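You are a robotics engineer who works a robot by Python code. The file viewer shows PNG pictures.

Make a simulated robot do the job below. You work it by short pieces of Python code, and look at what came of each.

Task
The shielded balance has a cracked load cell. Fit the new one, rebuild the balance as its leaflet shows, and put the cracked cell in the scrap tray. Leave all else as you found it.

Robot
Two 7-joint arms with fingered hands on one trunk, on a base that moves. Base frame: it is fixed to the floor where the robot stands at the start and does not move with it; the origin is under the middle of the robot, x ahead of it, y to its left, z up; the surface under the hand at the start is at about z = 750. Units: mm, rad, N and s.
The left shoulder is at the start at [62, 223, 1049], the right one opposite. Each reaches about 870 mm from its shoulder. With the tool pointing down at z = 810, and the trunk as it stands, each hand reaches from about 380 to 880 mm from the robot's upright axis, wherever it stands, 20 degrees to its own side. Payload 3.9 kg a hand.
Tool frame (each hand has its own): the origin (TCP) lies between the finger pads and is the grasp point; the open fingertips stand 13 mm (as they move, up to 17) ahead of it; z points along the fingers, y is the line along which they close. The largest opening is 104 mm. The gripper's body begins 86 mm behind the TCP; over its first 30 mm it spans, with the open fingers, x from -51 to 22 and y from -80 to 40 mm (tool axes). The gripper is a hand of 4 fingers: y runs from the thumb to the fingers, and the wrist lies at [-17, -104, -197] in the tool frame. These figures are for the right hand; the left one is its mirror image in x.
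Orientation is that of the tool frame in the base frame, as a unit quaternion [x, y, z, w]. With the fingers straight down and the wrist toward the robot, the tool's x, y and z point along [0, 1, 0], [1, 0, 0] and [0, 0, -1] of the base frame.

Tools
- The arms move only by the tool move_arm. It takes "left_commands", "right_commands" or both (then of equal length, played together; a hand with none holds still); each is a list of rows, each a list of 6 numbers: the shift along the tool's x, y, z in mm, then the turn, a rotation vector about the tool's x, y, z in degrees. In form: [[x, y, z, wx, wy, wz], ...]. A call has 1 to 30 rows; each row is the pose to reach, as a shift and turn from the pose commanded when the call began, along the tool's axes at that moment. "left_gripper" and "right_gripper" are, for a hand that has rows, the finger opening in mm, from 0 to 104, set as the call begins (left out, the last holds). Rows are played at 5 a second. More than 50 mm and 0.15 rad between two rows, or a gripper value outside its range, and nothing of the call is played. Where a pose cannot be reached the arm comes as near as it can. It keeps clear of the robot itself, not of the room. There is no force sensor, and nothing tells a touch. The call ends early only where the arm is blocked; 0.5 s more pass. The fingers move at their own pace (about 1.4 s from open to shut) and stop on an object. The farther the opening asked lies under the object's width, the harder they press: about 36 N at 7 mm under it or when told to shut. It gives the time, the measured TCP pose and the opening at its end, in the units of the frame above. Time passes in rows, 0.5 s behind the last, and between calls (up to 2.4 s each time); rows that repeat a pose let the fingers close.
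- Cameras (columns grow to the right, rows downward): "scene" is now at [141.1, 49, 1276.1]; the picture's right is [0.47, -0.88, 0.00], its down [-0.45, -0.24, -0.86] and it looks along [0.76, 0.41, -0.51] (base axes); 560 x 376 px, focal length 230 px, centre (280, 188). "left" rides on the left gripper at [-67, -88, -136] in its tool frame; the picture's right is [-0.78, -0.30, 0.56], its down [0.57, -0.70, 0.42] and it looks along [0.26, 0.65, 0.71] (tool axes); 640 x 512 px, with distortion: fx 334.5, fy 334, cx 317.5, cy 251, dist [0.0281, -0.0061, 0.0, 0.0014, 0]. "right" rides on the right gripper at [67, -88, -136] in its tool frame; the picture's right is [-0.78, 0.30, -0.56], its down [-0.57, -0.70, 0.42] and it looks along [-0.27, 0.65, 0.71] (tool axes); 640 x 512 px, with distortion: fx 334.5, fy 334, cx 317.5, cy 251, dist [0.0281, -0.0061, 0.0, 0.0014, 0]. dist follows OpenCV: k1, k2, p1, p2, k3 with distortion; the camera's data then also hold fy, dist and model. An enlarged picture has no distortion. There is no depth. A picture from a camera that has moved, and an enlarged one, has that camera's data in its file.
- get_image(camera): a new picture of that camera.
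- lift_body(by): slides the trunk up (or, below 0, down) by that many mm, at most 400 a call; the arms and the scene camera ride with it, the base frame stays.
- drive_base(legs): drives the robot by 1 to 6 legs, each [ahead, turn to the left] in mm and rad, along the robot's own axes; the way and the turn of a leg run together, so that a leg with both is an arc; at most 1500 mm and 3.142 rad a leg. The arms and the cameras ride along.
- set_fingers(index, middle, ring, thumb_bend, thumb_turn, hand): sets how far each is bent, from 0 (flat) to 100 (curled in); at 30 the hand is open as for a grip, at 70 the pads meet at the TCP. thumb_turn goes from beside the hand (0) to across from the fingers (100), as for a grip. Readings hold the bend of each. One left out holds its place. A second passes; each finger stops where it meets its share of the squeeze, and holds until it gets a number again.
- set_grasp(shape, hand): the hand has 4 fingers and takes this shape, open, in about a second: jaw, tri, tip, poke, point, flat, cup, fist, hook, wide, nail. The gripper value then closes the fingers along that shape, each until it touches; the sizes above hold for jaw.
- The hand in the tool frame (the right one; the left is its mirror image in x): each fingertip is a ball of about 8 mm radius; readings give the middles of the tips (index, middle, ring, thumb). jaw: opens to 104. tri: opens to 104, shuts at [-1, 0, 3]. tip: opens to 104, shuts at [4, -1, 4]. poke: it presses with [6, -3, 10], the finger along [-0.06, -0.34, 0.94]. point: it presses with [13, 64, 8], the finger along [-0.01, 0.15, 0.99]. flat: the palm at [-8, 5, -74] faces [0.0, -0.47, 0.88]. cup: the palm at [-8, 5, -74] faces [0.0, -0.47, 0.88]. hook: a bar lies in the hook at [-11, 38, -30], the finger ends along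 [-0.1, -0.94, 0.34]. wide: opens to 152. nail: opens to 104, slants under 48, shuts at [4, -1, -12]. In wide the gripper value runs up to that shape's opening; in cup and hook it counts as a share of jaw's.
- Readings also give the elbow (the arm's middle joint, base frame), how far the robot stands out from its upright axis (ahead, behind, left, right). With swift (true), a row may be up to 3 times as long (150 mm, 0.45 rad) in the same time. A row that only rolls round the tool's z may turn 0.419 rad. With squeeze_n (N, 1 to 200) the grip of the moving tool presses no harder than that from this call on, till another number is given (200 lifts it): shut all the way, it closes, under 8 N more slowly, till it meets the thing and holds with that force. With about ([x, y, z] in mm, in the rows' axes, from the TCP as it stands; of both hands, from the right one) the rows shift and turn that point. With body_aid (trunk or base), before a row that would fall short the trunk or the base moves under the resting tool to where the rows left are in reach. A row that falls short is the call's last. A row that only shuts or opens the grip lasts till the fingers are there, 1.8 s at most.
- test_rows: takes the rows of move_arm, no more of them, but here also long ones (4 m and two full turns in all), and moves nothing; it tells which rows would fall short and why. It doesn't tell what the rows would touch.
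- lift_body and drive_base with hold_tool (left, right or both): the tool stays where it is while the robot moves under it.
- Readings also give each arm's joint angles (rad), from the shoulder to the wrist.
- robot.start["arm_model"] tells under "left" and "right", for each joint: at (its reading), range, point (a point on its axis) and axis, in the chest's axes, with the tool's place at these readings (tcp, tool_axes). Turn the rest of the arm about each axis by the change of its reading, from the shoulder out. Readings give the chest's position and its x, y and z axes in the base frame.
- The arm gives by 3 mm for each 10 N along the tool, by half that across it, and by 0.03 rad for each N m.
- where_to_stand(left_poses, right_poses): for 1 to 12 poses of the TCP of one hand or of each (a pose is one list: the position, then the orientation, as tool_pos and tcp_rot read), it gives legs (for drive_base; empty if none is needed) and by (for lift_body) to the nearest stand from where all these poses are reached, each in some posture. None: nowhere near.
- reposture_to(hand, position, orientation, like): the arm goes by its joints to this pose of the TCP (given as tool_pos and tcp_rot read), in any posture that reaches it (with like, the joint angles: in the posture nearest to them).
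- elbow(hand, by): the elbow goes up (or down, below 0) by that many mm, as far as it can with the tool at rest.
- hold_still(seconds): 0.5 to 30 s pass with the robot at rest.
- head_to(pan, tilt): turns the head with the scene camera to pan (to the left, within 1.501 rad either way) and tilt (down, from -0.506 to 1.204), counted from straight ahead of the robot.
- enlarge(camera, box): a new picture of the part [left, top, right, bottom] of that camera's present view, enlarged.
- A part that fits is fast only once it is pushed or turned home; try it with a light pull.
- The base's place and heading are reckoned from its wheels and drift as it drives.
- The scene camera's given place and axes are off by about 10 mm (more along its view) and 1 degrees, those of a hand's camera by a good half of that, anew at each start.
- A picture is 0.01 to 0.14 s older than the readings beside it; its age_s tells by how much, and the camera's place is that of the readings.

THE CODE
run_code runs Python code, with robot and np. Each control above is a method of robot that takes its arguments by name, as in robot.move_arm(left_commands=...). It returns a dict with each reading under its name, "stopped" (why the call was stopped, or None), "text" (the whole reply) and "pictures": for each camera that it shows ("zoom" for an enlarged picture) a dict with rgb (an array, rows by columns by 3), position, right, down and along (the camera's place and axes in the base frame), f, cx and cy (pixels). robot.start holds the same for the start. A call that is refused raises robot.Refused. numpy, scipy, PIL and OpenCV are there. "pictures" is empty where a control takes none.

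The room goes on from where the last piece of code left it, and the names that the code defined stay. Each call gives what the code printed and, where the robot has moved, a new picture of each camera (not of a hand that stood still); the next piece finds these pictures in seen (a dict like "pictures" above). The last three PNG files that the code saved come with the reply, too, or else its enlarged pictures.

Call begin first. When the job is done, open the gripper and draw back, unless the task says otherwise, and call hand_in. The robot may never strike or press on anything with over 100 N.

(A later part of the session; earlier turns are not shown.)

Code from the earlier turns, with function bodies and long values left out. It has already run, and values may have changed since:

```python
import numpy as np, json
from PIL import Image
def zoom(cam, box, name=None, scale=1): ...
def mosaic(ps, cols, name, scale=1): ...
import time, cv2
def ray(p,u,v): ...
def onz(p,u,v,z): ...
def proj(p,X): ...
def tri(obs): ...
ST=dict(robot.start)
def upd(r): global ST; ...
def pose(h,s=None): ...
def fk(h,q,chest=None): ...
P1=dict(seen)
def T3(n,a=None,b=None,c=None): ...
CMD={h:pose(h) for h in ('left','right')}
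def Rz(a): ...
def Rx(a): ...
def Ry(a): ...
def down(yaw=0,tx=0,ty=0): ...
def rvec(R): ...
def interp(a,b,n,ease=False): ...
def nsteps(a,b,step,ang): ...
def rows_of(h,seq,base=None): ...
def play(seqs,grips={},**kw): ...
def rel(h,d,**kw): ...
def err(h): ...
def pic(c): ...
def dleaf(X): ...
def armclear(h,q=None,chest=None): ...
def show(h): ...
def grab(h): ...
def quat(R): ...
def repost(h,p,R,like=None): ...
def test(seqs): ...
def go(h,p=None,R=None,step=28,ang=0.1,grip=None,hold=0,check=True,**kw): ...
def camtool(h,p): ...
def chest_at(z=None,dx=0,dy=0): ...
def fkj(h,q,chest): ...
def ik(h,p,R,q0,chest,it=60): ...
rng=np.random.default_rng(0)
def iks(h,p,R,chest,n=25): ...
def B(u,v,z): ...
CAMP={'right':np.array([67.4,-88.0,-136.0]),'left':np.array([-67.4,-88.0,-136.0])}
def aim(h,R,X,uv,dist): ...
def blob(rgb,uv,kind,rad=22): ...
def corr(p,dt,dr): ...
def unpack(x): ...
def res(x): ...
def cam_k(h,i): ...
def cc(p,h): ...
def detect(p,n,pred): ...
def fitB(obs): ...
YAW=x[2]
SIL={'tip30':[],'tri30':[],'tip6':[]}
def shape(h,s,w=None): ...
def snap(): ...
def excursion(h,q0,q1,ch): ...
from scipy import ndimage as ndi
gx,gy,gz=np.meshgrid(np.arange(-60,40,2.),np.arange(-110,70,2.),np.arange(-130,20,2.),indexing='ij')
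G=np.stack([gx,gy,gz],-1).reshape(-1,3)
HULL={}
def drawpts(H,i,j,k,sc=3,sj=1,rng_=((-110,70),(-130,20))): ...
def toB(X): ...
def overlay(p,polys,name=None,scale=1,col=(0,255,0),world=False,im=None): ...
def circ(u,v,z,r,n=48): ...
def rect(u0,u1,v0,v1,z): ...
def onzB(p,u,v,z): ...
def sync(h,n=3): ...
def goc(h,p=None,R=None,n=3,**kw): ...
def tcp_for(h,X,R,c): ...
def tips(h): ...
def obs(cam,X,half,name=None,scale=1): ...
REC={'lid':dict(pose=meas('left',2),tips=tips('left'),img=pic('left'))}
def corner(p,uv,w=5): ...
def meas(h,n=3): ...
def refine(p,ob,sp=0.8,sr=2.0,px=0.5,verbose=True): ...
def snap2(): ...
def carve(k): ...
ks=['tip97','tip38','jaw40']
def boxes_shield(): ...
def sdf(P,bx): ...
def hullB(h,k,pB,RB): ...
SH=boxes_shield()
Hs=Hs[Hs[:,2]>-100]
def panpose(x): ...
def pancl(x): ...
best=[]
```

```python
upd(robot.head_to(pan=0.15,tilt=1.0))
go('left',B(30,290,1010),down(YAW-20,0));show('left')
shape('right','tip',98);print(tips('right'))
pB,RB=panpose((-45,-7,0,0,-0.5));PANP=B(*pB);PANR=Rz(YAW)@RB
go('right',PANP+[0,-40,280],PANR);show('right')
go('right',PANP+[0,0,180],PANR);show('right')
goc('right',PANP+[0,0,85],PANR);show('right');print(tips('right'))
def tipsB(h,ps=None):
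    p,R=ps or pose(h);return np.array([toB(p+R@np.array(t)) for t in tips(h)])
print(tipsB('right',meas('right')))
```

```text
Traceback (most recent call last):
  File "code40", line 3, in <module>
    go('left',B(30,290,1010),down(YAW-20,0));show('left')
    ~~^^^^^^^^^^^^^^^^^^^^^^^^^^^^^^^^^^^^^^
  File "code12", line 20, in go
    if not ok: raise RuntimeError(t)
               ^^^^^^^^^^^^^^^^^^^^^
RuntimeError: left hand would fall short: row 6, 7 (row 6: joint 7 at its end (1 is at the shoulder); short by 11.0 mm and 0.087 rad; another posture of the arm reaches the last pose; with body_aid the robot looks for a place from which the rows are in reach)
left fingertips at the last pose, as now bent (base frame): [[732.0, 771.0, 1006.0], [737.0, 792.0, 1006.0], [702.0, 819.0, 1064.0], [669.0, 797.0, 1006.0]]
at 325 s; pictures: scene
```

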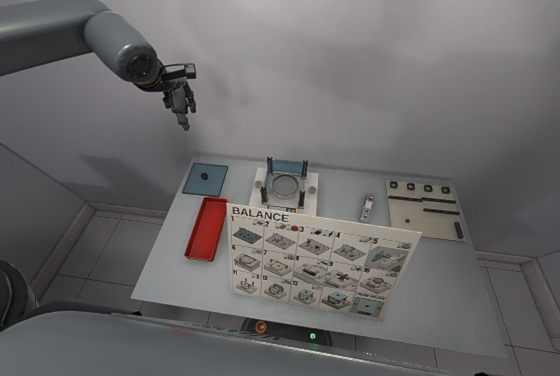

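```python
def flip(h,p,R,sign):
    ch=chest_at();q0=np.array(ST[h+'_joint angles']);c=[]
    for d in range(12):
        s=q0+rng.normal(0,0.25,7)*(d>0);s[6]=sign*2.1;s[4]=-0.6 if sign>0 else -1.6
        q=ik(h,np.array(p,float),R,s,ch)
        if q is not None and np.sign(q[6])==sign and q[5]>0: c.append((np.abs(q-q0)[:4].sum()+excursion(h,q0,q,ch)[0]/50,q))
    q=min(c,key=lambda t:t[0])[1];ex=excursion(h,q0,q,ch);print('flip',q,np.round(ex))
    assert ex[0]<110 and ex[2]<810
    return repost(h,p,R,like=q)
go('left',B(-10,270,1150),down(YAW+10))
flip('left',B(-10,290,1150),down(YAW-75),1);show('left')
go('left',B(10,280,1020),down(YAW-75));show('left')
shape('right','tip',98);print(tips('right'))
pB,RB=panpose((-45,-7,0,0,-0.5));PANP=B(*pB);PANR=Rz(YAW)@RB
go('right',PANP+[0,-40,280],PANR);show('right')
go('right',PANP+[0,0,180],PANR);show('right')
goc('right',PANP+[0,0,85],PANR);show('right');print(tips('right'))
def tipsB(h,ps=None):
    p,R=ps or pose(h);return np.array([toB(p+R@np.array(t)) for t in tips(h)])
print(tipsB('right',meas('right')))
```

```text
flip [ 1.1   1.65 -1.22  1.43 -0.71  1.27  1.74] [ 51.   8. 714.]
left tcp [ 664.4  783.8 1151.1] err [0.3  1.43 1.1 ] [-0.13  0.09  0.21] w 48.9 q [ 1.06  1.64 -1.17  1.43 -0.73  1.28  1.75] elbow [298.2, 884.6, 1349.2] {'upper': 399, 'fore': 456, 'hand': 281, 'cam': 376} chest [172.8, 376.4, 1289.3]
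left tcp [ 684.8  775.6 1020.7] err [-0.3   0.92  0.7 ] [-0.13  0.09  0.21] w 48.9 q [ 0.91  1.45 -1.23  1.33 -0.75  1.09  1.61] elbow [327.7, 878.9, 1298.8] {'upper': 391, 'fore': 380, 'hand': 254, 'cam': 294} chest [173.2, 376.6, 1289.3]
[[11.9, 55.4, 4.2], [-10.7, -4.3, -46.5], [-29.7, -7.3, -52.8], [0.8, -58.4, 2.1]]
right tcp [ 705.1  452.4 1113.6] err [ 1.46  1.37 -2.27] [ 0.05  0.02 -0.08] w 98.2 q [ 1.91  0.48 -1.67  1.38 -1.68  1.68 -1.2 ] elbow [552.7, 205.3, 1411.6] {'upper': 371, 'fore': 315, 'hand': 204, 'cam': 283} chest [172.9, 376.5, 1289.0]
right tcp [ 701.5  490.3 1015.9] err [-2.14 -0.73  0.03] [ 0.1  -0.08 -0.08] w 98.2 q [ 1.78  0.26 -1.73  1.19 -1.75  1.59 -1.13] elbow [557.0, 255.9, 1353.9] {'upper': 332, 'fore': 225, 'hand': 168, 'cam': 213} chest [172.9, 376.5, 1289.0]
right tcp [704.4 490.3 919.5] err [ 0.76 -0.73 -1.37] [ 0.15  0.08 -0.04] w 98.2 q [ 1.62  0.12 -1.82  1.03 -1.83  1.47 -1.1 ] elbow [554.6, 275.2, 1292.4] {'upper': 278, 'fore': 149, 'hand': 137, 'cam': 176} chest [173.0, 376.6, 1289.0]
[[11.9, 55.4, 4.2], [-10.7, -4.3, -46.5], [-29.7, -7.3, -52.8], [0.8, -58.4, 2.1]]
[[ 43.11 -35.03 913.8 ]
 [-10.5   -4.22 966.92]
 [-25.45 -14.86 975.47]
 [-44.75  38.1  917.34]]
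at 343 s; pictures: scene, right, left
```

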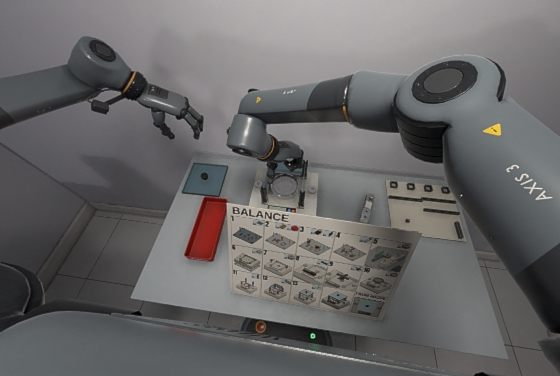

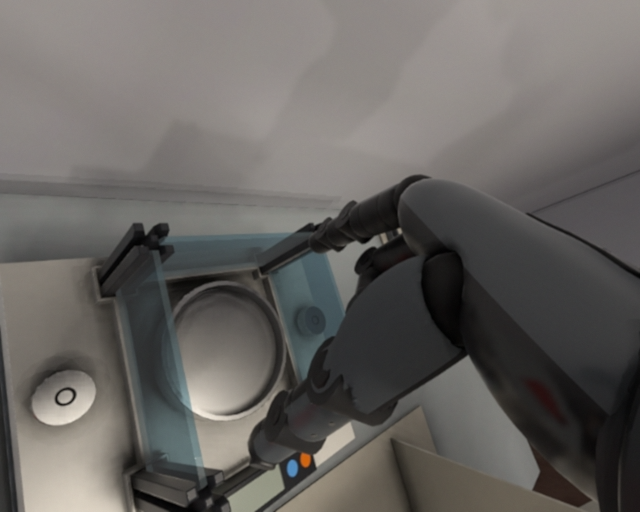

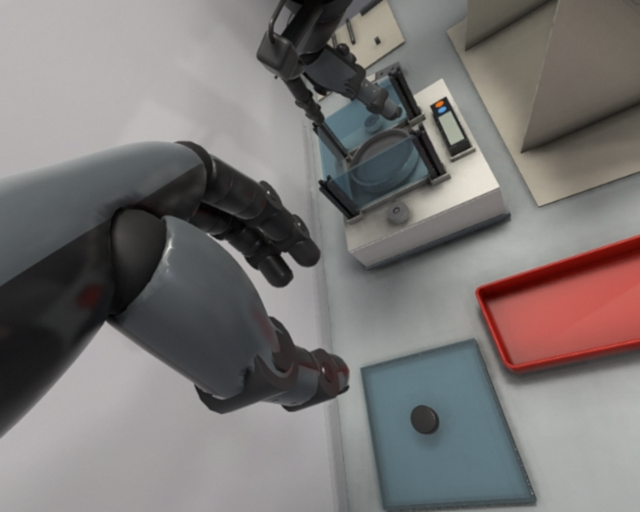

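```python
def ball(p,X,r):
    d=X-p['position'];d/=np.linalg.norm(d);a=np.cross(d,[0.3,0.2,1]);a/=np.linalg.norm(a);b=np.cross(d,a);t=np.linspace(0,2*np.pi,30)
    return np.array([toB(X+r*(a*np.cos(s)+b*np.sin(s))) for s in t])
def balls(p,h,ps=None,idx=(0,3)):
    P,R=ps or pose(h);return [ball(p,P+R@np.array(tips(h)[i]),8) for i in idx]
MODEL=[circ(0,0,841,45.5),circ(0,-90,830.5,13),circ(0,90,830.5,13),rect(-108,78,-108,108,815)]+[rect(a-9,a+9,b-9,b+9,892) for a in(-57.5,57.5) for b in(-57.5,57.5)]
goc('right',PANP+[0,0,66],PANR,step=8);ps=meas('right');print(tipsB('right',ps))
a=cc(zoom('right',[20,180,420,500]),'right');b=obs('left',B(0,0,870),85)
mosaic([overlay(q,MODEL+balls(q,'right',ps),scale=1.5) for q in (a,b)],2,'a.png')
```

```text
[[ 44.19 -35.48 895.6 ]
 [ -9.77  -4.9  948.5 ]
 [-24.64 -15.62 957.07]
 [-44.26  36.94 898.69]]
at 346 s; pictures: scene, right, a.png
```

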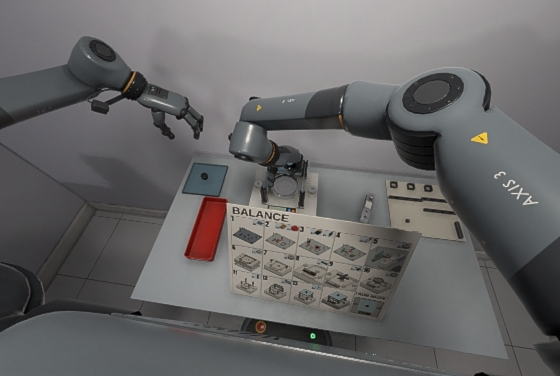

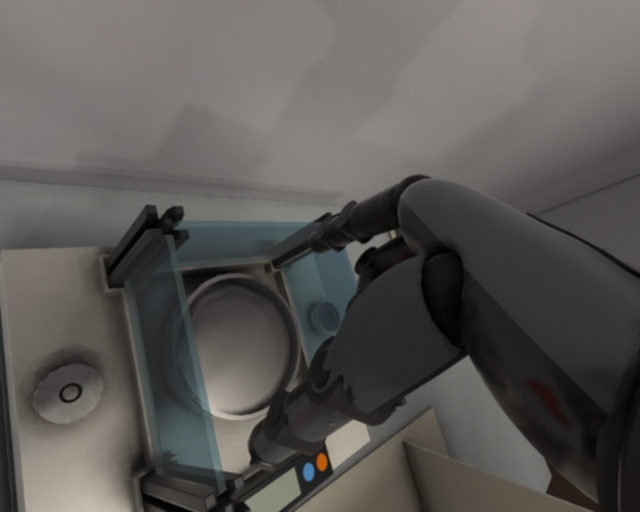

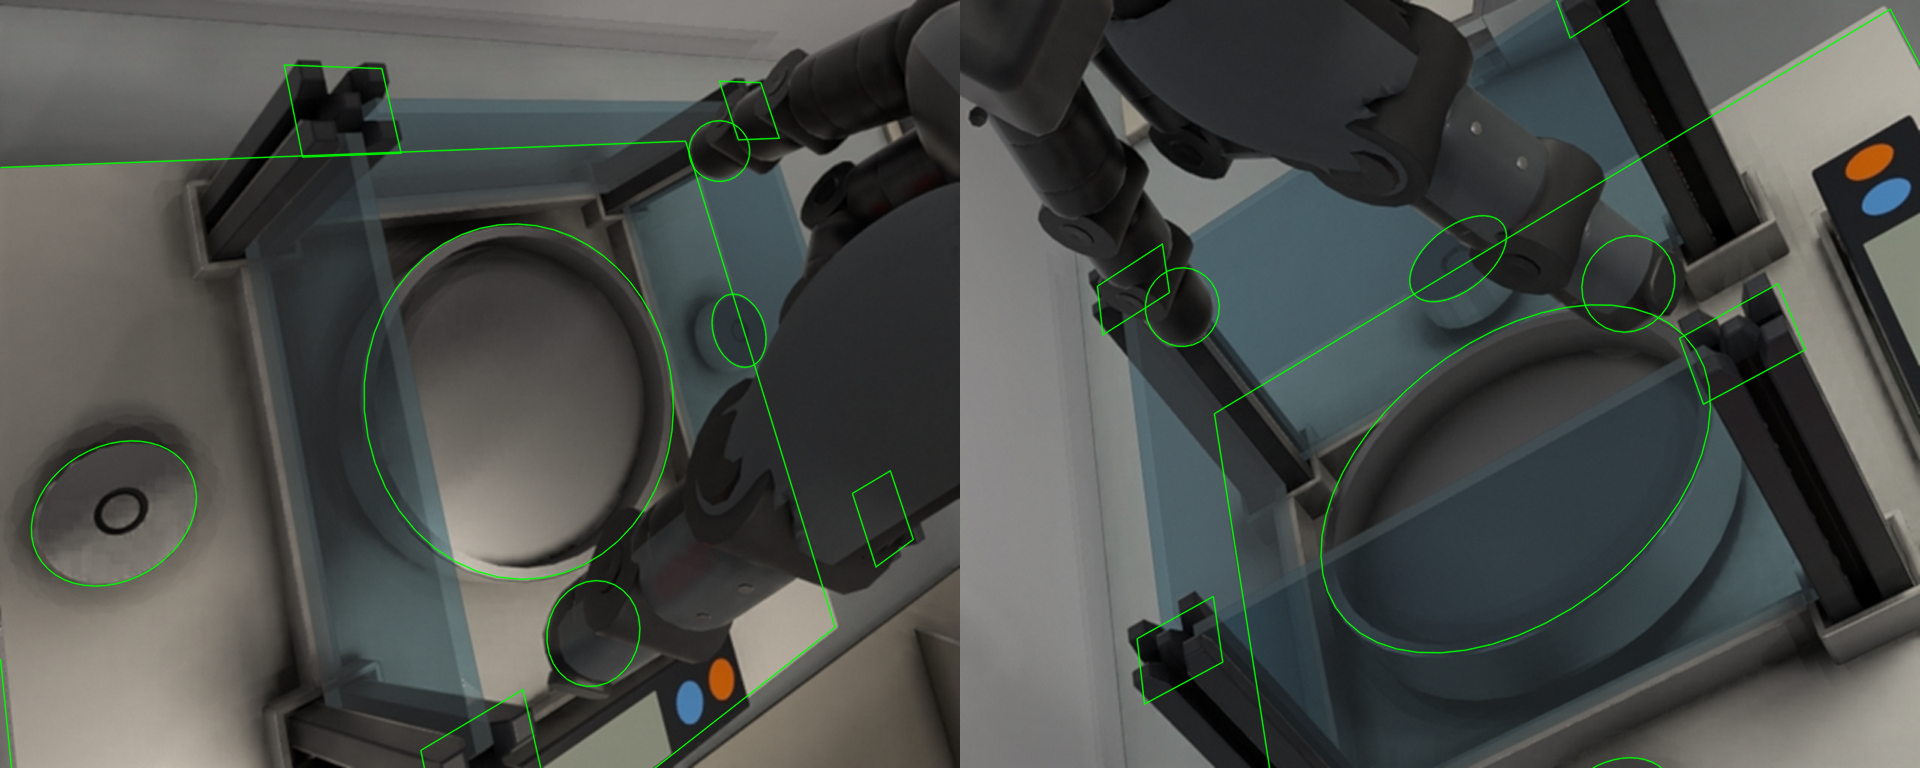

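```python
ims=[]
for z in (48,30,14,0):
    go('right',PANP+[0,0,z],step=4);show('right');print(tipsB('right')[[0,3]],tips('right'))
    if z in(30,0): ims+=[cc(zoom('right',[20,180,420,500]),'right'),obs('left',B(0,0,860),85)]
    if np.linalg.norm(err('right')[0])>3: break
mosaic([overlay(q,MODEL,scale=1.3) for q in ims],2,'a.png')
```

```text
right tcp [703.4 492.  884.6] err [-0.24  0.97  0.73] [ 0.07 -0.2   0.6 ] w 98.2 q [ 1.56  0.06 -1.85  0.94 -1.86  1.43 -1.11] elbow [548.9, 286.7, 1268.3] {'upper': 255, 'fore': 127, 'hand': 125, 'cam': 172} chest [172.9, 376.6, 1289.0]
[[ 43.87 -33.63 879.13]
 [-44.98  38.3  882.3 ]] [[11.9, 55.4, 4.2], [-10.7, -4.3, -46.5], [-29.7, -7.3, -52.8], [0.8, -58.4, 2.1]]
right tcp [703.6 490.2 866.9] err [-0.04 -0.83  1.03] [ 0.07 -0.2   0.6 ] w 98.2 q [ 1.52  0.04 -1.87  0.9  -1.87  1.4  -1.11] elbow [543.2, 289.8, 1255.5] {'upper': 242, 'fore': 119, 'hand': 118, 'cam': 173} chest [172.9, 376.5, 1289.0]
[[ 43.86 -35.44 861.43]
 [-44.98  36.49 864.6 ]] [[11.9, 55.4, 4.2], [-10.7, -4.3, -46.5], [-29.7, -7.3, -52.8], [0.8, -58.4, 2.1]]
right tcp [702.6 493.  849.5] err [-1.04  1.97 -0.37] [ 0.07 -0.2   0.6 ] w 98.2 q [ 1.49 -0.01 -1.88  0.84 -1.89  1.38 -1.12] elbow [537.4, 295.3, 1246.5] {'upper': 229, 'fore': 112, 'hand': 112, 'cam': 175} chest [172.9, 376.7, 1289.0]
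[[ 43.18 -32.55 844.03]
 [-45.66  39.39 847.2 ]] [[11.9, 55.4, 4.2], [-10.7, -4.3, -46.5], [-29.7, -7.3, -52.8], [0.8, -58.4, 2.1]]
right tcp [704.6 490.9 836.3] err [ 0.96 -0.13  0.43] [ 0.11 -0.06  0.33] w 98.2 q [ 1.46 -0.03 -1.9   0.79 -1.9   1.36 -1.13] elbow [532.3, 295.8, 1235.9] {'upper': 219, 'fore': 109, 'hand': 109, 'cam': 179} chest [172.9, 376.6, 1289.0]
[[ 44.78 -35.07 830.68]
 [-43.72  37.27 834.14]] [[11.9, 55.4, 4.2], [-10.7, -4.3, -46.5], [-29.7, -7.3, -52.8], [0.8, -58.4, 2.1]]
at 351 s; pictures: scene, right, a.png
```

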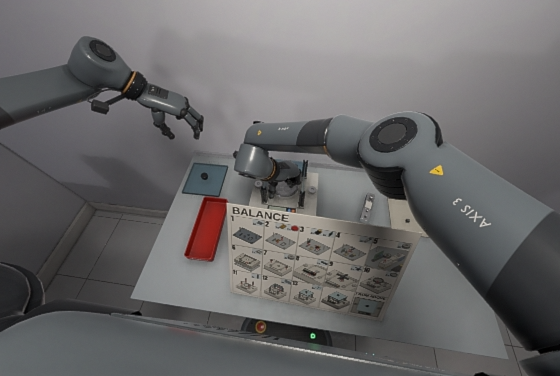

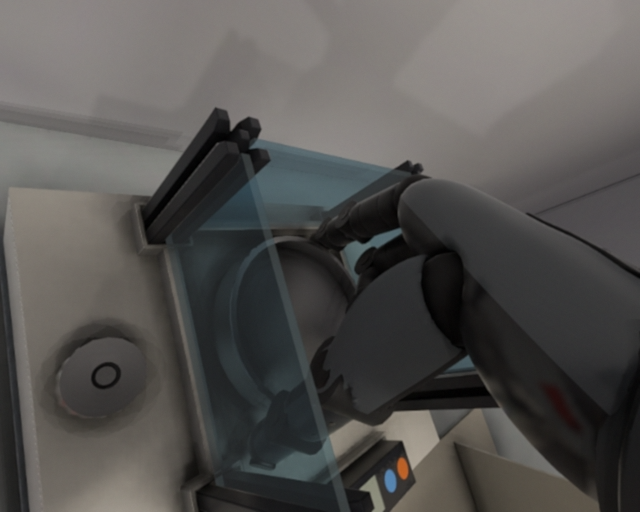

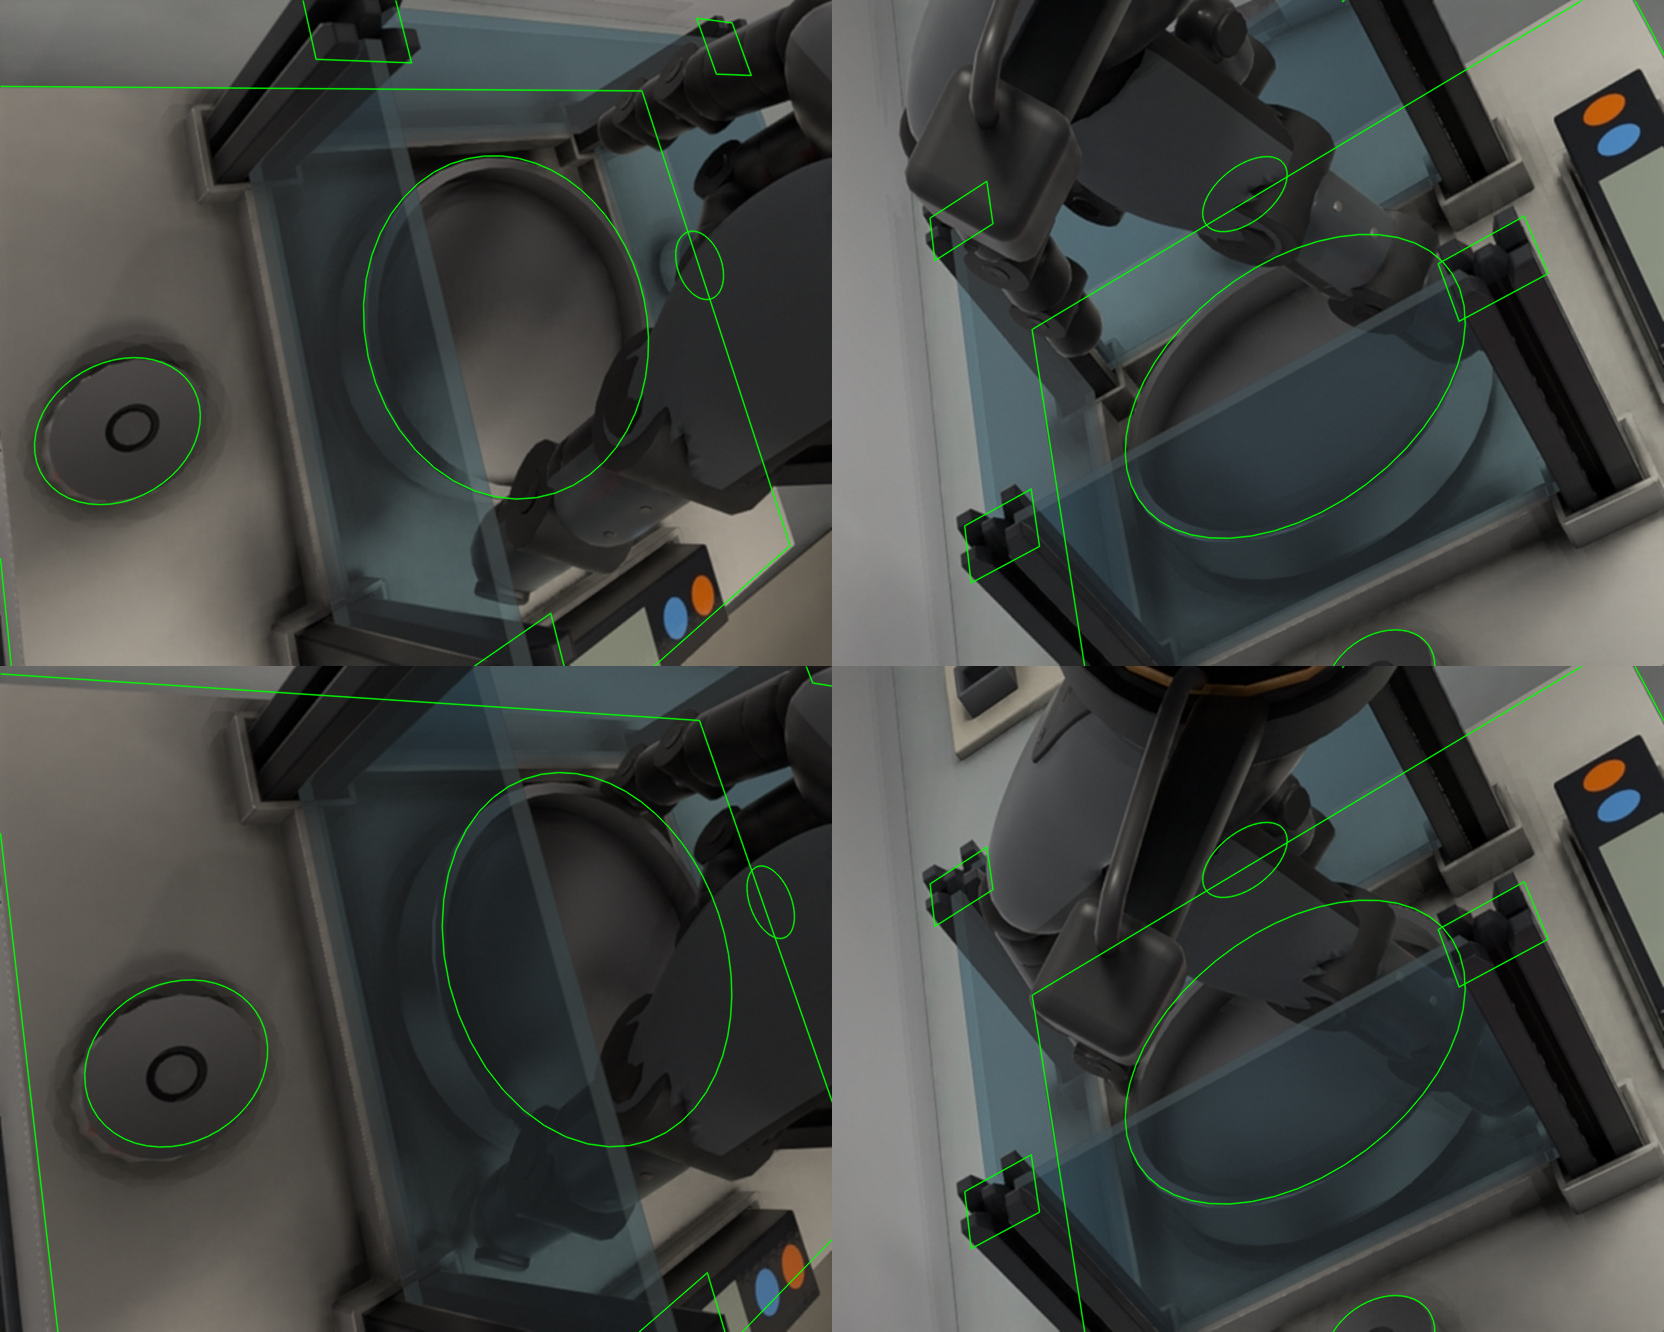

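```python
REC['pan_pre']=dict(img=pic('right'),left=obs('left',B(0,0,860),85))
go('right',grip=70,hold=6,squeeze_n=15,check=False);show('right');print(tips('right'))
REC['pan']=dict(pose=meas('right',3),cmd=CMD['right'],tips=tips('right'),img=pic('right'))
rel('right',(0,0,14),step=2.5);show('right');print(tips('right'))
mosaic([overlay(q,MODEL,scale=1.3) for q in [cc(zoom('right',[20,180,420,500]),'right'),obs('left',B(0,0,860),85)]],2,'a.png')
```

```text
right tcp [704.5 490.6 836.8] err [ 0.86 -0.43  0.93] [ 0.01 -0.1   0.49] w 89.3 q [ 1.46 -0.03 -1.9   0.79 -1.9   1.36 -1.13] elbow [534.3, 297.5, 1234.5] {'upper': 220, 'fore': 109, 'hand': 109, 'cam': 178} chest [172.7, 376.6, 1289.0]
[[10.6, 48.8, 4.6], [-11.4, -1.7, -56.9], [-30.7, -5.4, -63.7], [-1.2, -52.7, 3.4]]
right tcp [704.4 491.8 850.2] err [0.76 0.77 0.33] [ 0.01 -0.1   0.49] w 89.6 q [ 1.49 -0.   -1.89  0.84 -1.89  1.38 -1.12] elbow [537.9, 293.7, 1243.3] {'upper': 230, 'fore': 114, 'hand': 114, 'cam': 176} chest [173.0, 376.7, 1289.0]
[[10.6, 48.8, 4.6], [-10.2, -3.0, -56.9], [-30.7, -5.4, -63.7], [-1.2, -52.7, 3.4]]
at 356 s; pictures: scene, right, a.png
```

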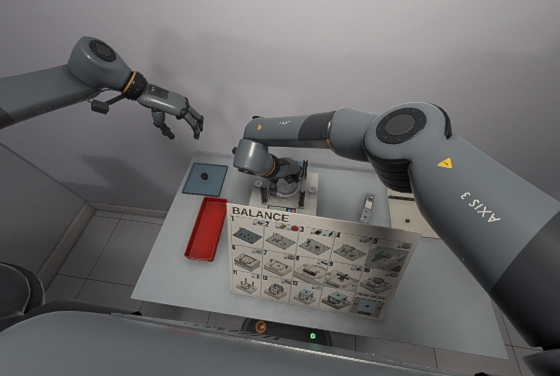

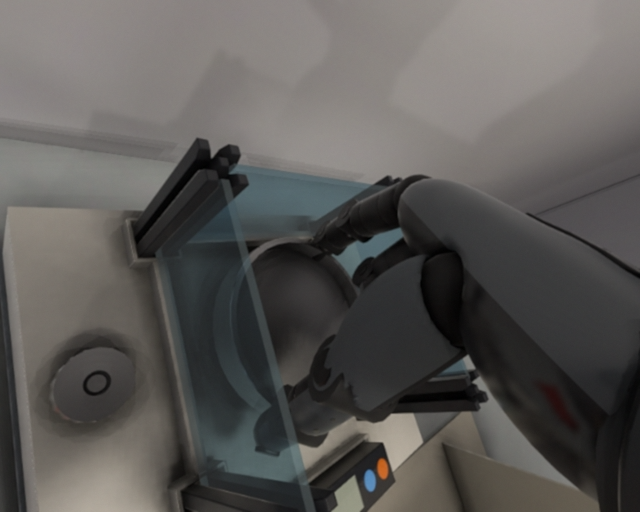

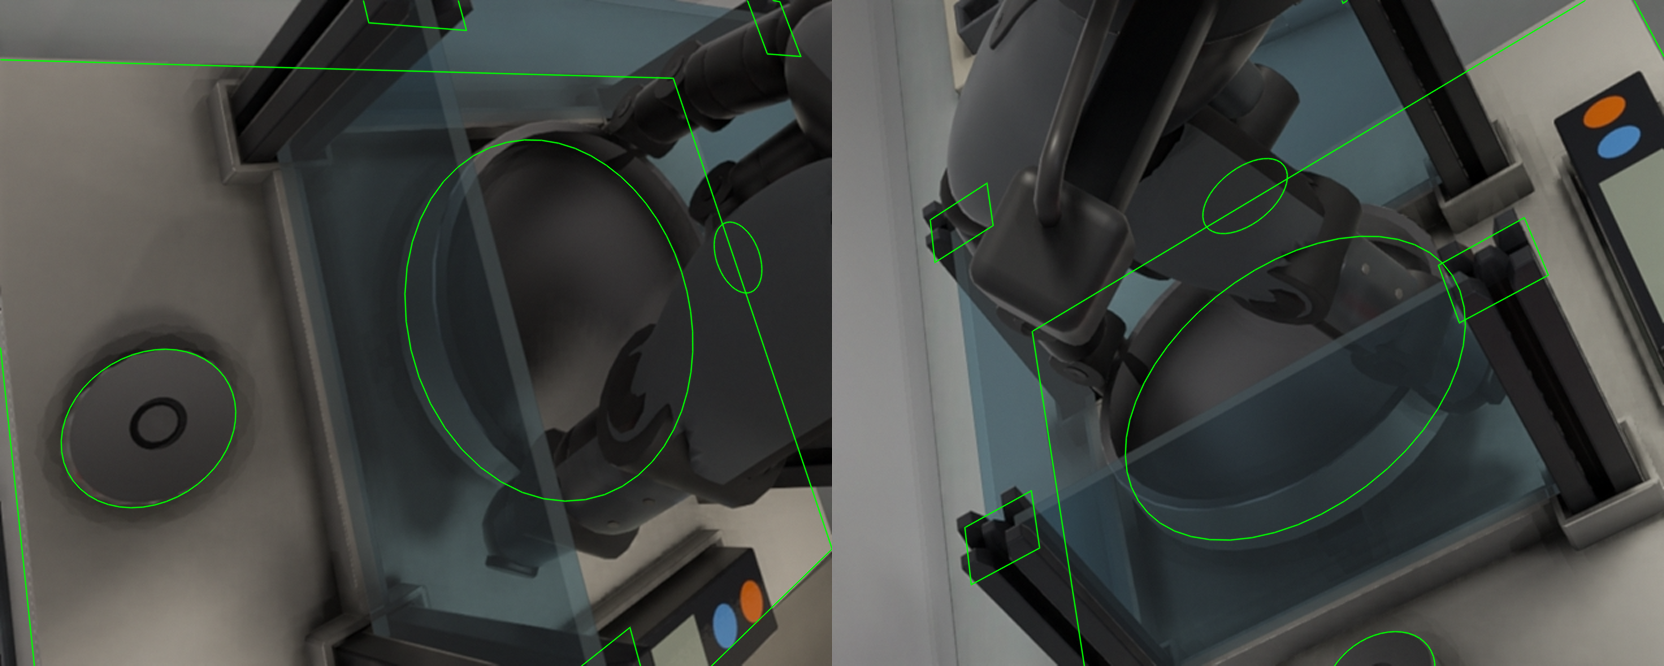

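```python
rel('right',(0,0,76),step=6);show('right')
rel('right',(0,0,80),step=20)
def dB(u,v,z=0): return Rz(YAW)@np.array([u,v,z],float)
rel('right',dB(0,-270),step=20);show('right')
rel('right',dB(-60,-270),step=20);show('right')
go('right',PANP+dB(-150,-540,60),step=20);show('right')
goc('right',PANP+dB(-150,-540,-58),step=12);show('right');print(tips('right'))
a=obs('scene',B(-100,-480,770),150);b=obs('left',B(0,0,830),80);mosaic([a,b],2,'a.png',1.4)
```

```text
right tcp [704.3 490.6 926.1] err [ 0.66 -0.43  0.23] [0.02 0.41 0.46] w 88.1 q [ 1.61  0.14 -1.79  1.04 -1.85  1.49 -1.12] elbow [555.5, 271.1, 1295.1] {'upper': 282, 'fore': 155, 'hand': 139, 'cam': 176} chest [172.0, 378.1, 1292.2]
right tcp [ 738.1  223.1 1004.5] err [ 4.07  0.35 -1.37] [0.02 0.41 0.46] w 89.5 q [ 1.73  1.03 -1.91  1.75 -1.95  1.34 -1.26] elbow [529.6, 33.7, 1391.3] {'upper': 372, 'fore': 226, 'hand': 180, 'cam': 221} chest [172.1, 377.7, 1292.2]
right tcp [ 708.   -54.1 1007.1] err [ 3.19 -1.81  1.23] [0.07 0.31 0.47] w 89.5 q [ 1.66  1.78 -2.04  1.84 -2.1   0.98 -1.78] elbow [363.4, -97.8, 1387.8] {'upper': 399, 'fore': 258, 'hand': 241, 'cam': 213} chest [172.1, 377.8, 1292.2]
right tcp [618.4 -64.5 897.2] err [ 3.02 -2.08  1.33] [0.07 0.31 0.47] w 89.6 q [ 1.42  1.77 -2.12  1.98 -2.47  0.85 -1.38] elbow [365.5, -103.9, 1368.1] {'upper': 395, 'fore': 182, 'hand': 180, 'cam': 124} chest [172.0, 377.6, 1292.2]
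right tcp [615.7 -62.4 778.3] err [0.32 0.02 0.43] [ 0.2  -0.04 -0.19] w 89.6 q [ 1.17  1.38 -2.13  1.72 -2.68  0.79 -0.97] elbow [446.8, -73.2, 1298.7] {'upper': 359, 'fore': 158, 'hand': 158, 'cam': 146} chest [171.9, 377.8, 1286.9]
[[10.1, 47.7, 4.9], [-10.2, -3.0, -56.9], [-30.7, -5.4, -63.7], [-0.1, -53.6, 2.3]]
at 372 s; pictures: scene, right, a.png
```

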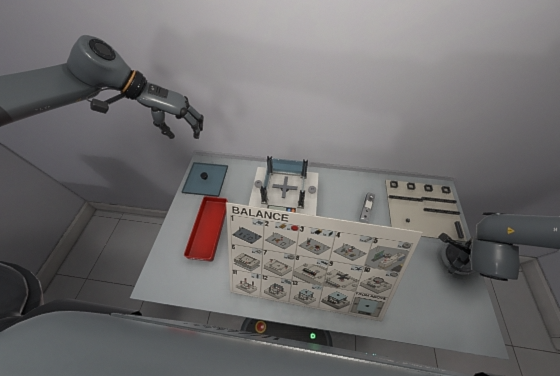

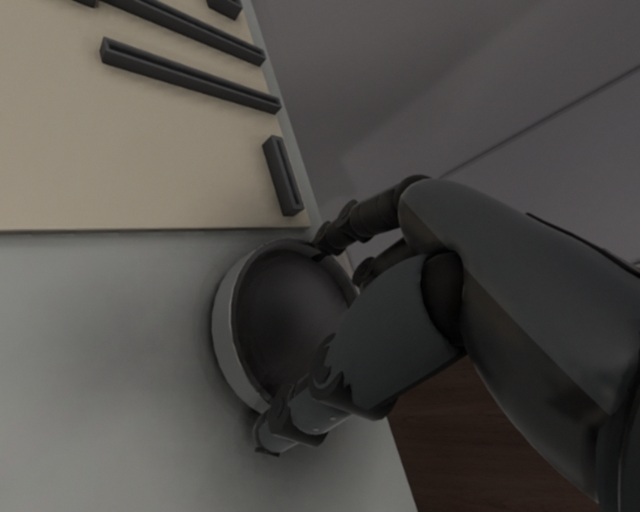

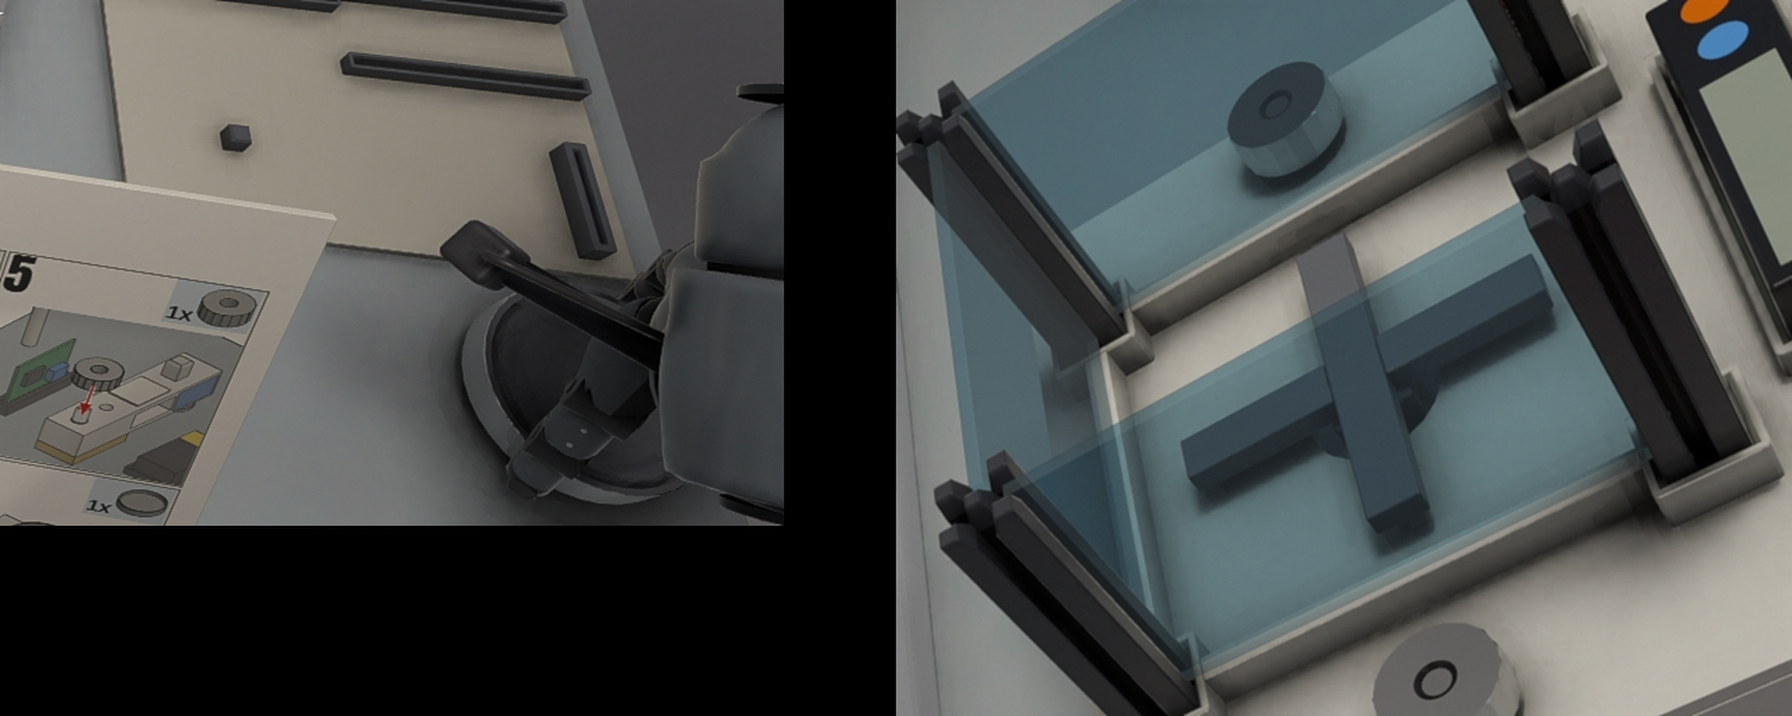

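```python
def zerr(h):
    c,C=camtool(h,pic(h));p2=c-CMD[h][1]@CAMP[h]
    return (pose(h)[0]+p2)/2-CMD[h][0], fk(h,ST[h+'_joint angles'])[0]-CMD[h][0]
def lower(h,maxd,step=1.5,thr=1.6,verbose=True):
    base=None;out=[]
    e=[zerr(h)]
    for i in range(int(np.ceil(maxd/step))):
        rel(h,(0,0,-step),check=False);e.append(zerr(h))
        val=[(a[2]+b[2])/2 for a,b in e];base=np.mean(val[:max(1,min(3,len(val)-1))])
        out.append((round(CMD[h][0][2],1),round(val[-1]-base,1)))
        if val[-1]-base>thr: break
    if verbose: print('lower',[(float(a),float(b)) for a,b in out],'xy err',e[-1][0][:2])
    return val[-1]-base
rel('right',(0,0,-7),step=3)
d=lower('right',12);print(tips('right'))
rel('right',(0,0,max(0,d-0.7)),check=False)
go('right',grip=100,hold=6,check=False)
REC['pan_park']=dict(pose=meas('right',3),img=pic('right'))
rel('right',(0,0,30),step=6);rel('right',(0,0,110))
```

```text
lower [(769.4, 0.3), (767.9, 0.3), (766.4, 0.9), (764.9, -0.6), (763.4, 0.5), (761.9, 1.5), (760.4, 2.4)] xy err [ 1.19 -0.49]
[[10.1, 47.7, 4.9], [-10.2, -3.0, -56.9], [-30.7, -5.4, -63.7], [-0.6, -54.1, 2.7]]
at 391 s; pictures: scene, right
```

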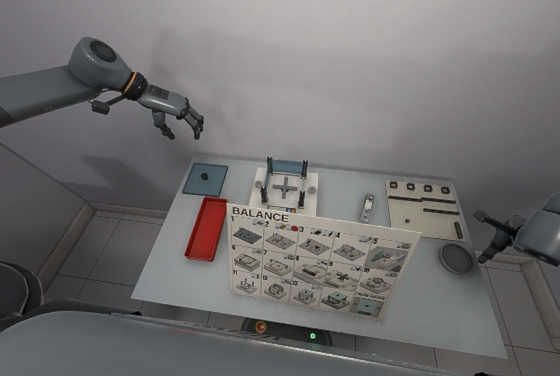

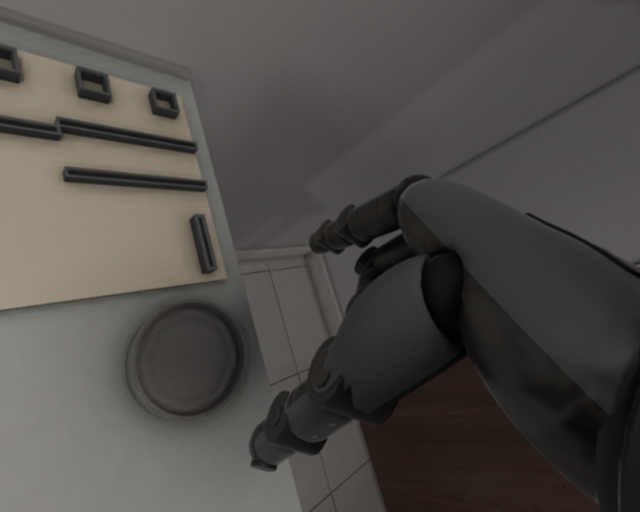

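```python
shape('right','tip',40)
go('right',B(-20,-470,960),down(YAW-25,10));show('right')
V1=dict(peg=obs('right',B(-34,-428,760),25),cell=obs('right',B(0,-300,765),70),full=cc(pic('right'),'right'))
go('right',B(40,-380,900),down(YAW-30,25));show('right')
V2=dict(peg=obs('right',B(-34,-428,760),25),cell=obs('right',B(0,-300,765),70),full=cc(pic('right'),'right'))
go('right',B(20,-300,1000),down(YAW-20,15));
go('right',B(10,-50,960),down(YAW-10,20));show('right')
V3=dict(sp=obs('right',B(0,0,825),55),full=cc(pic('right'),'right'),spl=obs('left',B(0,0,825),55))
mosaic([V1['peg'],V1['cell'],V3['sp'],V2['peg'],V2['cell'],V3['spl']],3,'a.png')
```

```text
right tcp [741.7  25.8 959.5] err [ 1.98 -0.27 -0.5 ] [ 0.17 -0.   -0.01] w 40.3 q [ 1.58  1.58 -2.07  1.66 -1.74  0.65 -2.18] elbow [419.2, -80.1, 1373.4] {'upper': 391, 'fore': 242, 'hand': 216, 'cam': 191} chest [171.8, 377.7, 1288.6]
right tcp [790.  122.5 899.7] err [ 0.79  0.25 -0.3 ] [0.25 0.05 0.09] w 40.3 q [ 1.4   1.11 -1.95  1.2  -1.35  0.82 -2.31] elbow [516.9, -5.2, 1312.8] {'upper': 337, 'fore': 249, 'hand': 237, 'cam': 253} chest [171.6, 377.7, 1288.6]
right tcp [721.2 445.8 963.2] err [-1.05 -0.98  3.2 ] [ 0.2  -0.12  0.04] w 40.3 q [ 1.68  0.59 -1.86  1.34 -1.56  0.98 -1.85] elbow [571.1, 154.5, 1346.6] {'upper': 328, 'fore': 233, 'hand': 184, 'cam': 198} chest [171.9, 377.5, 1289.0]
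at 402 s; pictures: scene, right, a.png
```

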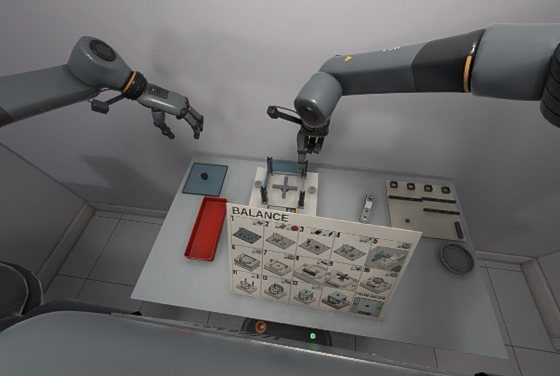

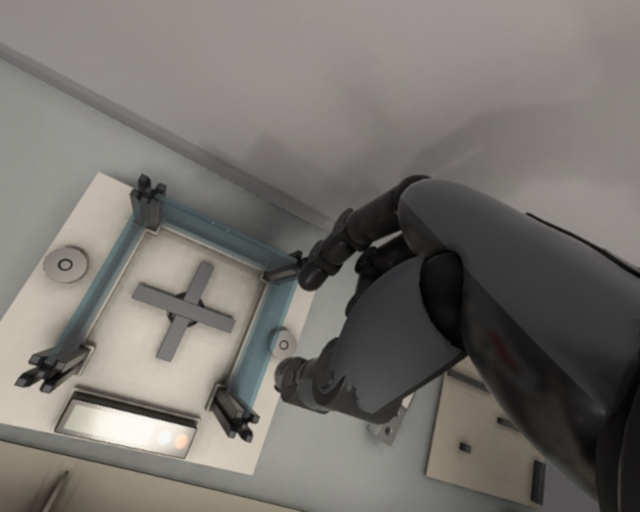

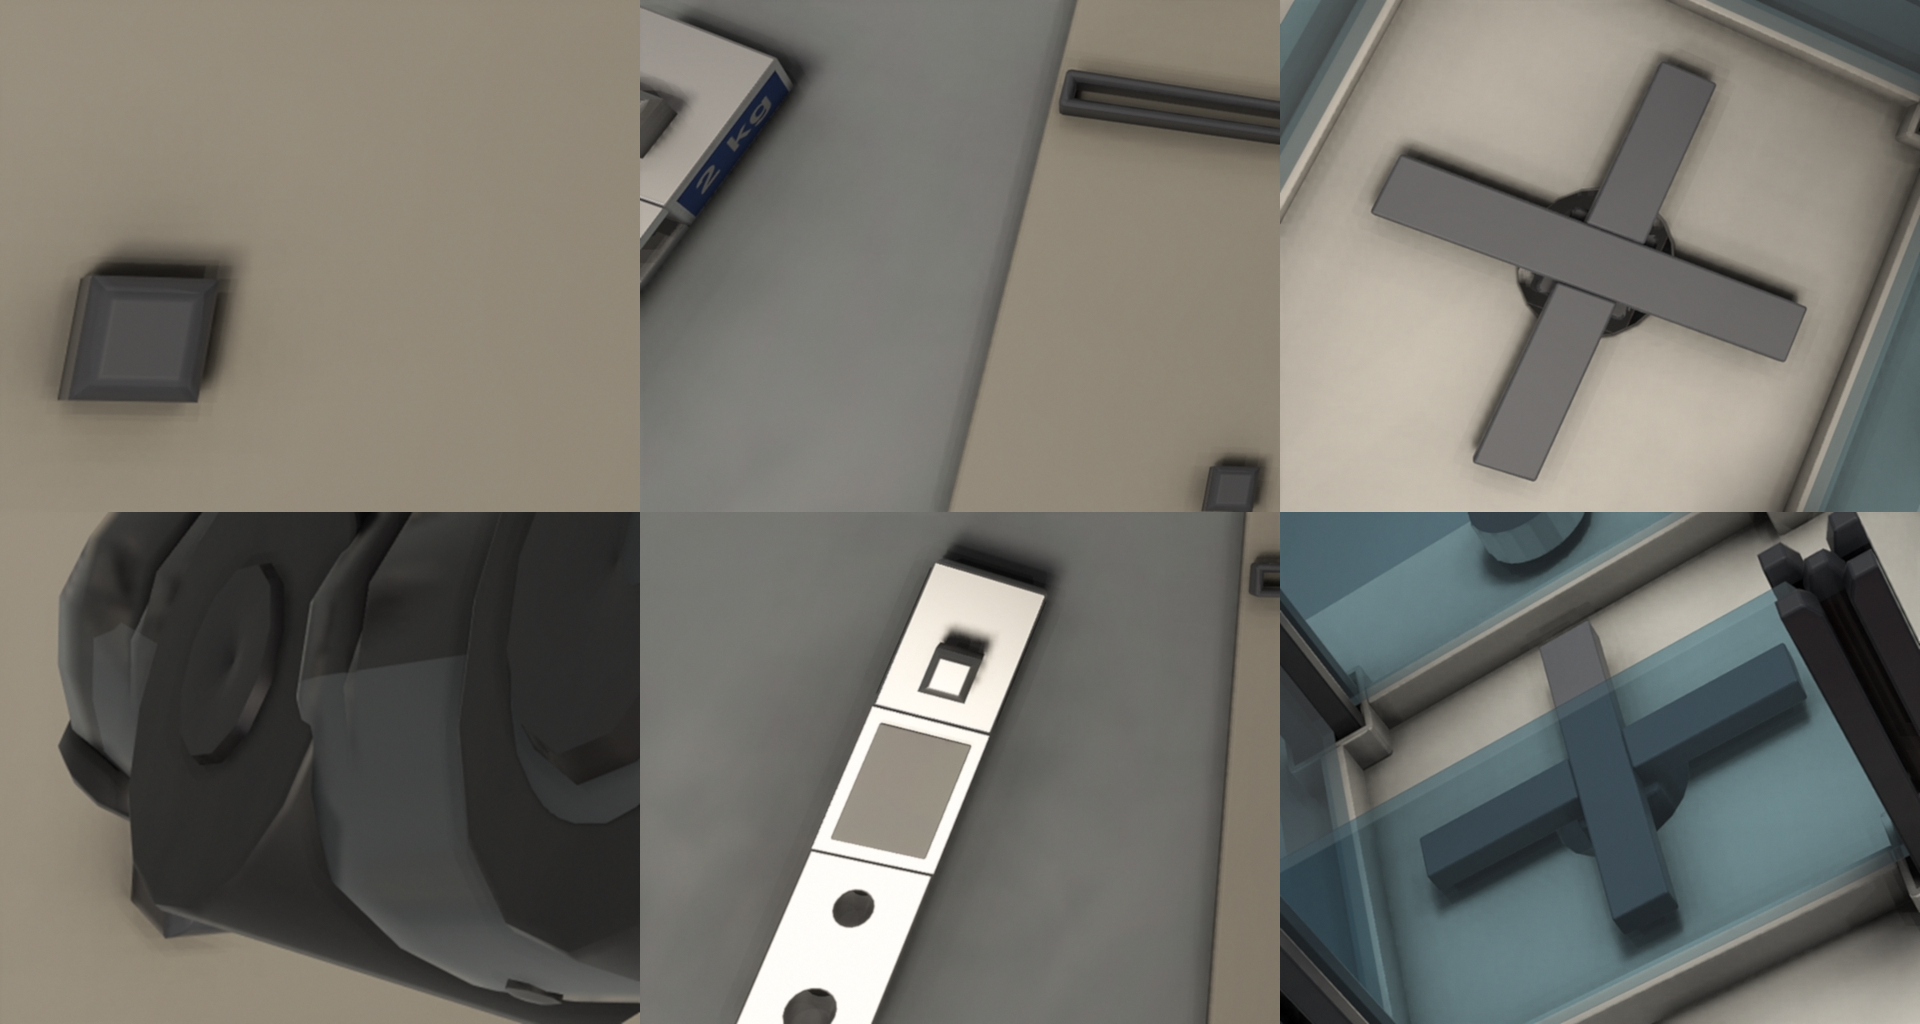

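```python
def triB(*o):
    X,e=tri(o);return toB(X),e
sp,spl=V3['sp'],V3['spl']
for n,a,b in [('arm+v,+u',(1402,156),(1619,922)),('arm+v,-u',(1372,212),(1669,895)),('arm-v,+u',(1806,308),(1541,646)),('arm-v,-u',(1785,361),(1591,622)),('arm+u,+v',(1662,63),(1428,877)),('arm+u,-v',(1715,83),(1420,837)),('arm-u,+v',(1474,461),(1803,677)),('arm-u,-v',(1535,480),(1785,644))]:
    print(n,*triB((sp,a[0]-1280,a[1]),(spl,b[0]-1280,b[1]-512)))
print('hole',[onzB(sp,u-1280,v,815) for u,v in [(1517,275),(1590,187),(1674,250),(1612,336)]])
print('peg top',triB((V1['peg'],146,338),(V3['full'],465,447),(cc(P1['scene'],'scene'),371,190))) 
for uv in [(83,277),(217,279),(198,402),(70,400),(107,300),(186,302),(175,377),(97,375)]: print(onzB(V1['peg'],*uv,762),end=' ')
print();print('cell corner',triB((V1['cell'],777-640,58),(V2['cell'],1046-640,596-512)))
for n,uv in dict(c1=(936,562),c2=(1046,596),s1=(873,706),s2=(989,735),s3=(811,851),s4=(931,875),h1=(853,908),h2=(809,1013)).items(): print(n,onzB(V2['cell'],uv[0]-640,uv[1]-512,768))
Image.fromarray(np.hstack([V1['full']['rgb'],V2['full']['rgb']])).save('a.png')
```

```text
arm+v,+u [  4.98  40.51 825.29] [0.1, 0.1]
arm+v,-u [ -6.12  40.59 825.95] [0.3, 0.3]
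arm-v,+u [  5.05 -41.28 827.61] [0.1, 0.1]
arm-v,-u [ -6.22 -41.75 826.23] [0.1, 0.1]
arm+u,+v [ 40.61   5.35 826.72] [0.6, 0.6]
arm+u,-v [ 40.6   -5.84 827.61] [0.2, 0.2]
arm-u,+v [-42.09   5.1  826.88] [0.5, 0.5]
arm-u,-v [-41.57  -6.24 826.59] [0.1, 0.1]
hole [array([ -8.05,  12.29, 815.  ]), array([ 12.9 ,   6.96, 815.  ]), array([  7.16, -13.58, 815.  ]), array([-12.92,  -9.35, 815.  ])]
peg top (array([ -37.57, -426.53,  772.25]), [12.9, 16.7, 27.5])
[ -35.69 -409.37  762.  ] [ -35.53 -419.57  762.  ] [ -45.23 -419.74  762.  ] [ -45.22 -410.1   762.  ] [ -37.43 -411.49  762.  ] [ -37.42 -417.49  762.  ] [ -43.31 -417.66  762.  ] [ -43.27 -411.76  762.  ] 
cell corner (array([  40.97, -314.63,  775.22]), [0.8, 0.8])
c1 [  48.4  -290.92  768.  ]
c2 [  41.01 -315.42  768.  ]
s1 [  15.54 -281.07  768.  ]
s2 [   8.44 -305.71  768.  ]
s3 [ -15.72 -271.98  768.  ]
s4 [ -22.59 -296.34  768.  ]
h1 [ -28.6  -281.33  768.  ]
h2 [ -50.11 -274.99  768.  ]
at 402 s; pictures: a.png
```

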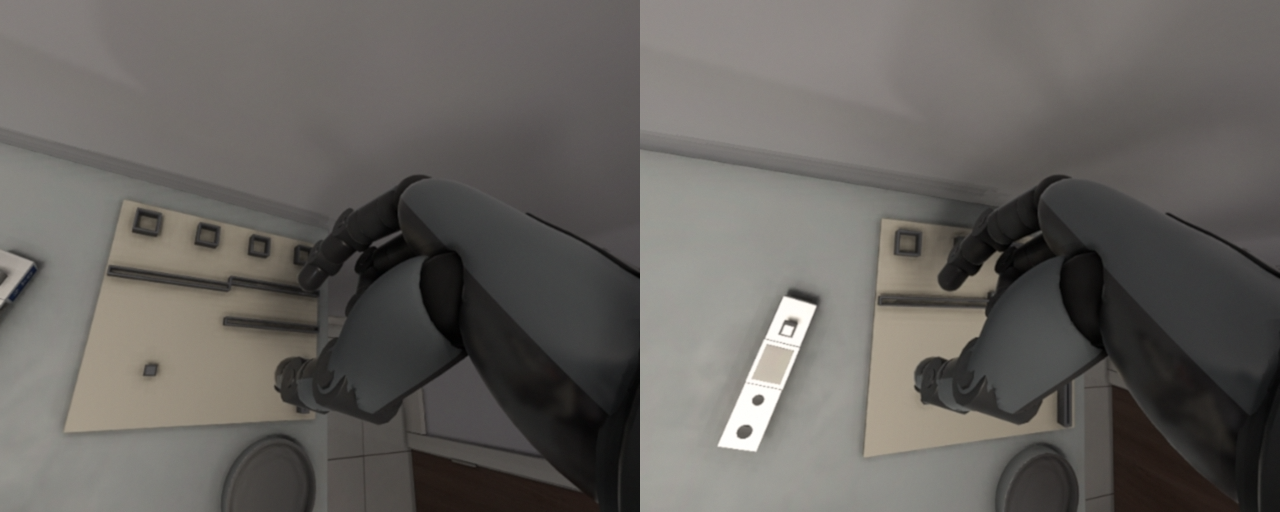

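```python
def sweepcl(h,k,p,R,bx,up=90):
    P=hullB(h,k,p,R);P=P[P[:,2]<900]
    return min(sdf(P+[0,0,z],bx).min() for z in range(0,up,6))
CT=np.array([4.5,-0.3,3.6])
for yaw in (-55,35):
    for roll in (-14,-10,-7,-3,0,5):
        R=down(yaw,0,roll);p=np.array([-.5,-.5,824.5])-R@CT
        print(yaw,roll,[round(sweepcl('right',k,p,R,SH),1) for k in('tip30','tip38')],end=' | ')
    print()
```

```text
-55 -14 [np.float64(2.3), np.float64(0.9)] | -55 -10 [np.float64(4.7), np.float64(3.2)] | -55 -7 [np.float64(5.4), np.float64(4.9)] | -55 -3 [np.float64(4.1), np.float64(3.7)] | -55 0 [np.float64(2.5), np.float64(2.5)] | -55 5 [np.float64(-0.9), np.float64(-0.9)] | 
35 -14 [np.float64(8.9), np.float64(7.5)] | 35 -10 [np.float64(7.5), np.float64(7.8)] | 35 -7 [np.float64(6.4), np.float64(6.5)] | 35 -3 [np.float64(5.1), np.float64(4.7)] | 35 0 [np.float64(3.5), np.float64(3.5)] | 35 5 [np.float64(0.1), np.float64(0.1)] |
at 402 s; pictures: none, as the robot has not moved
```

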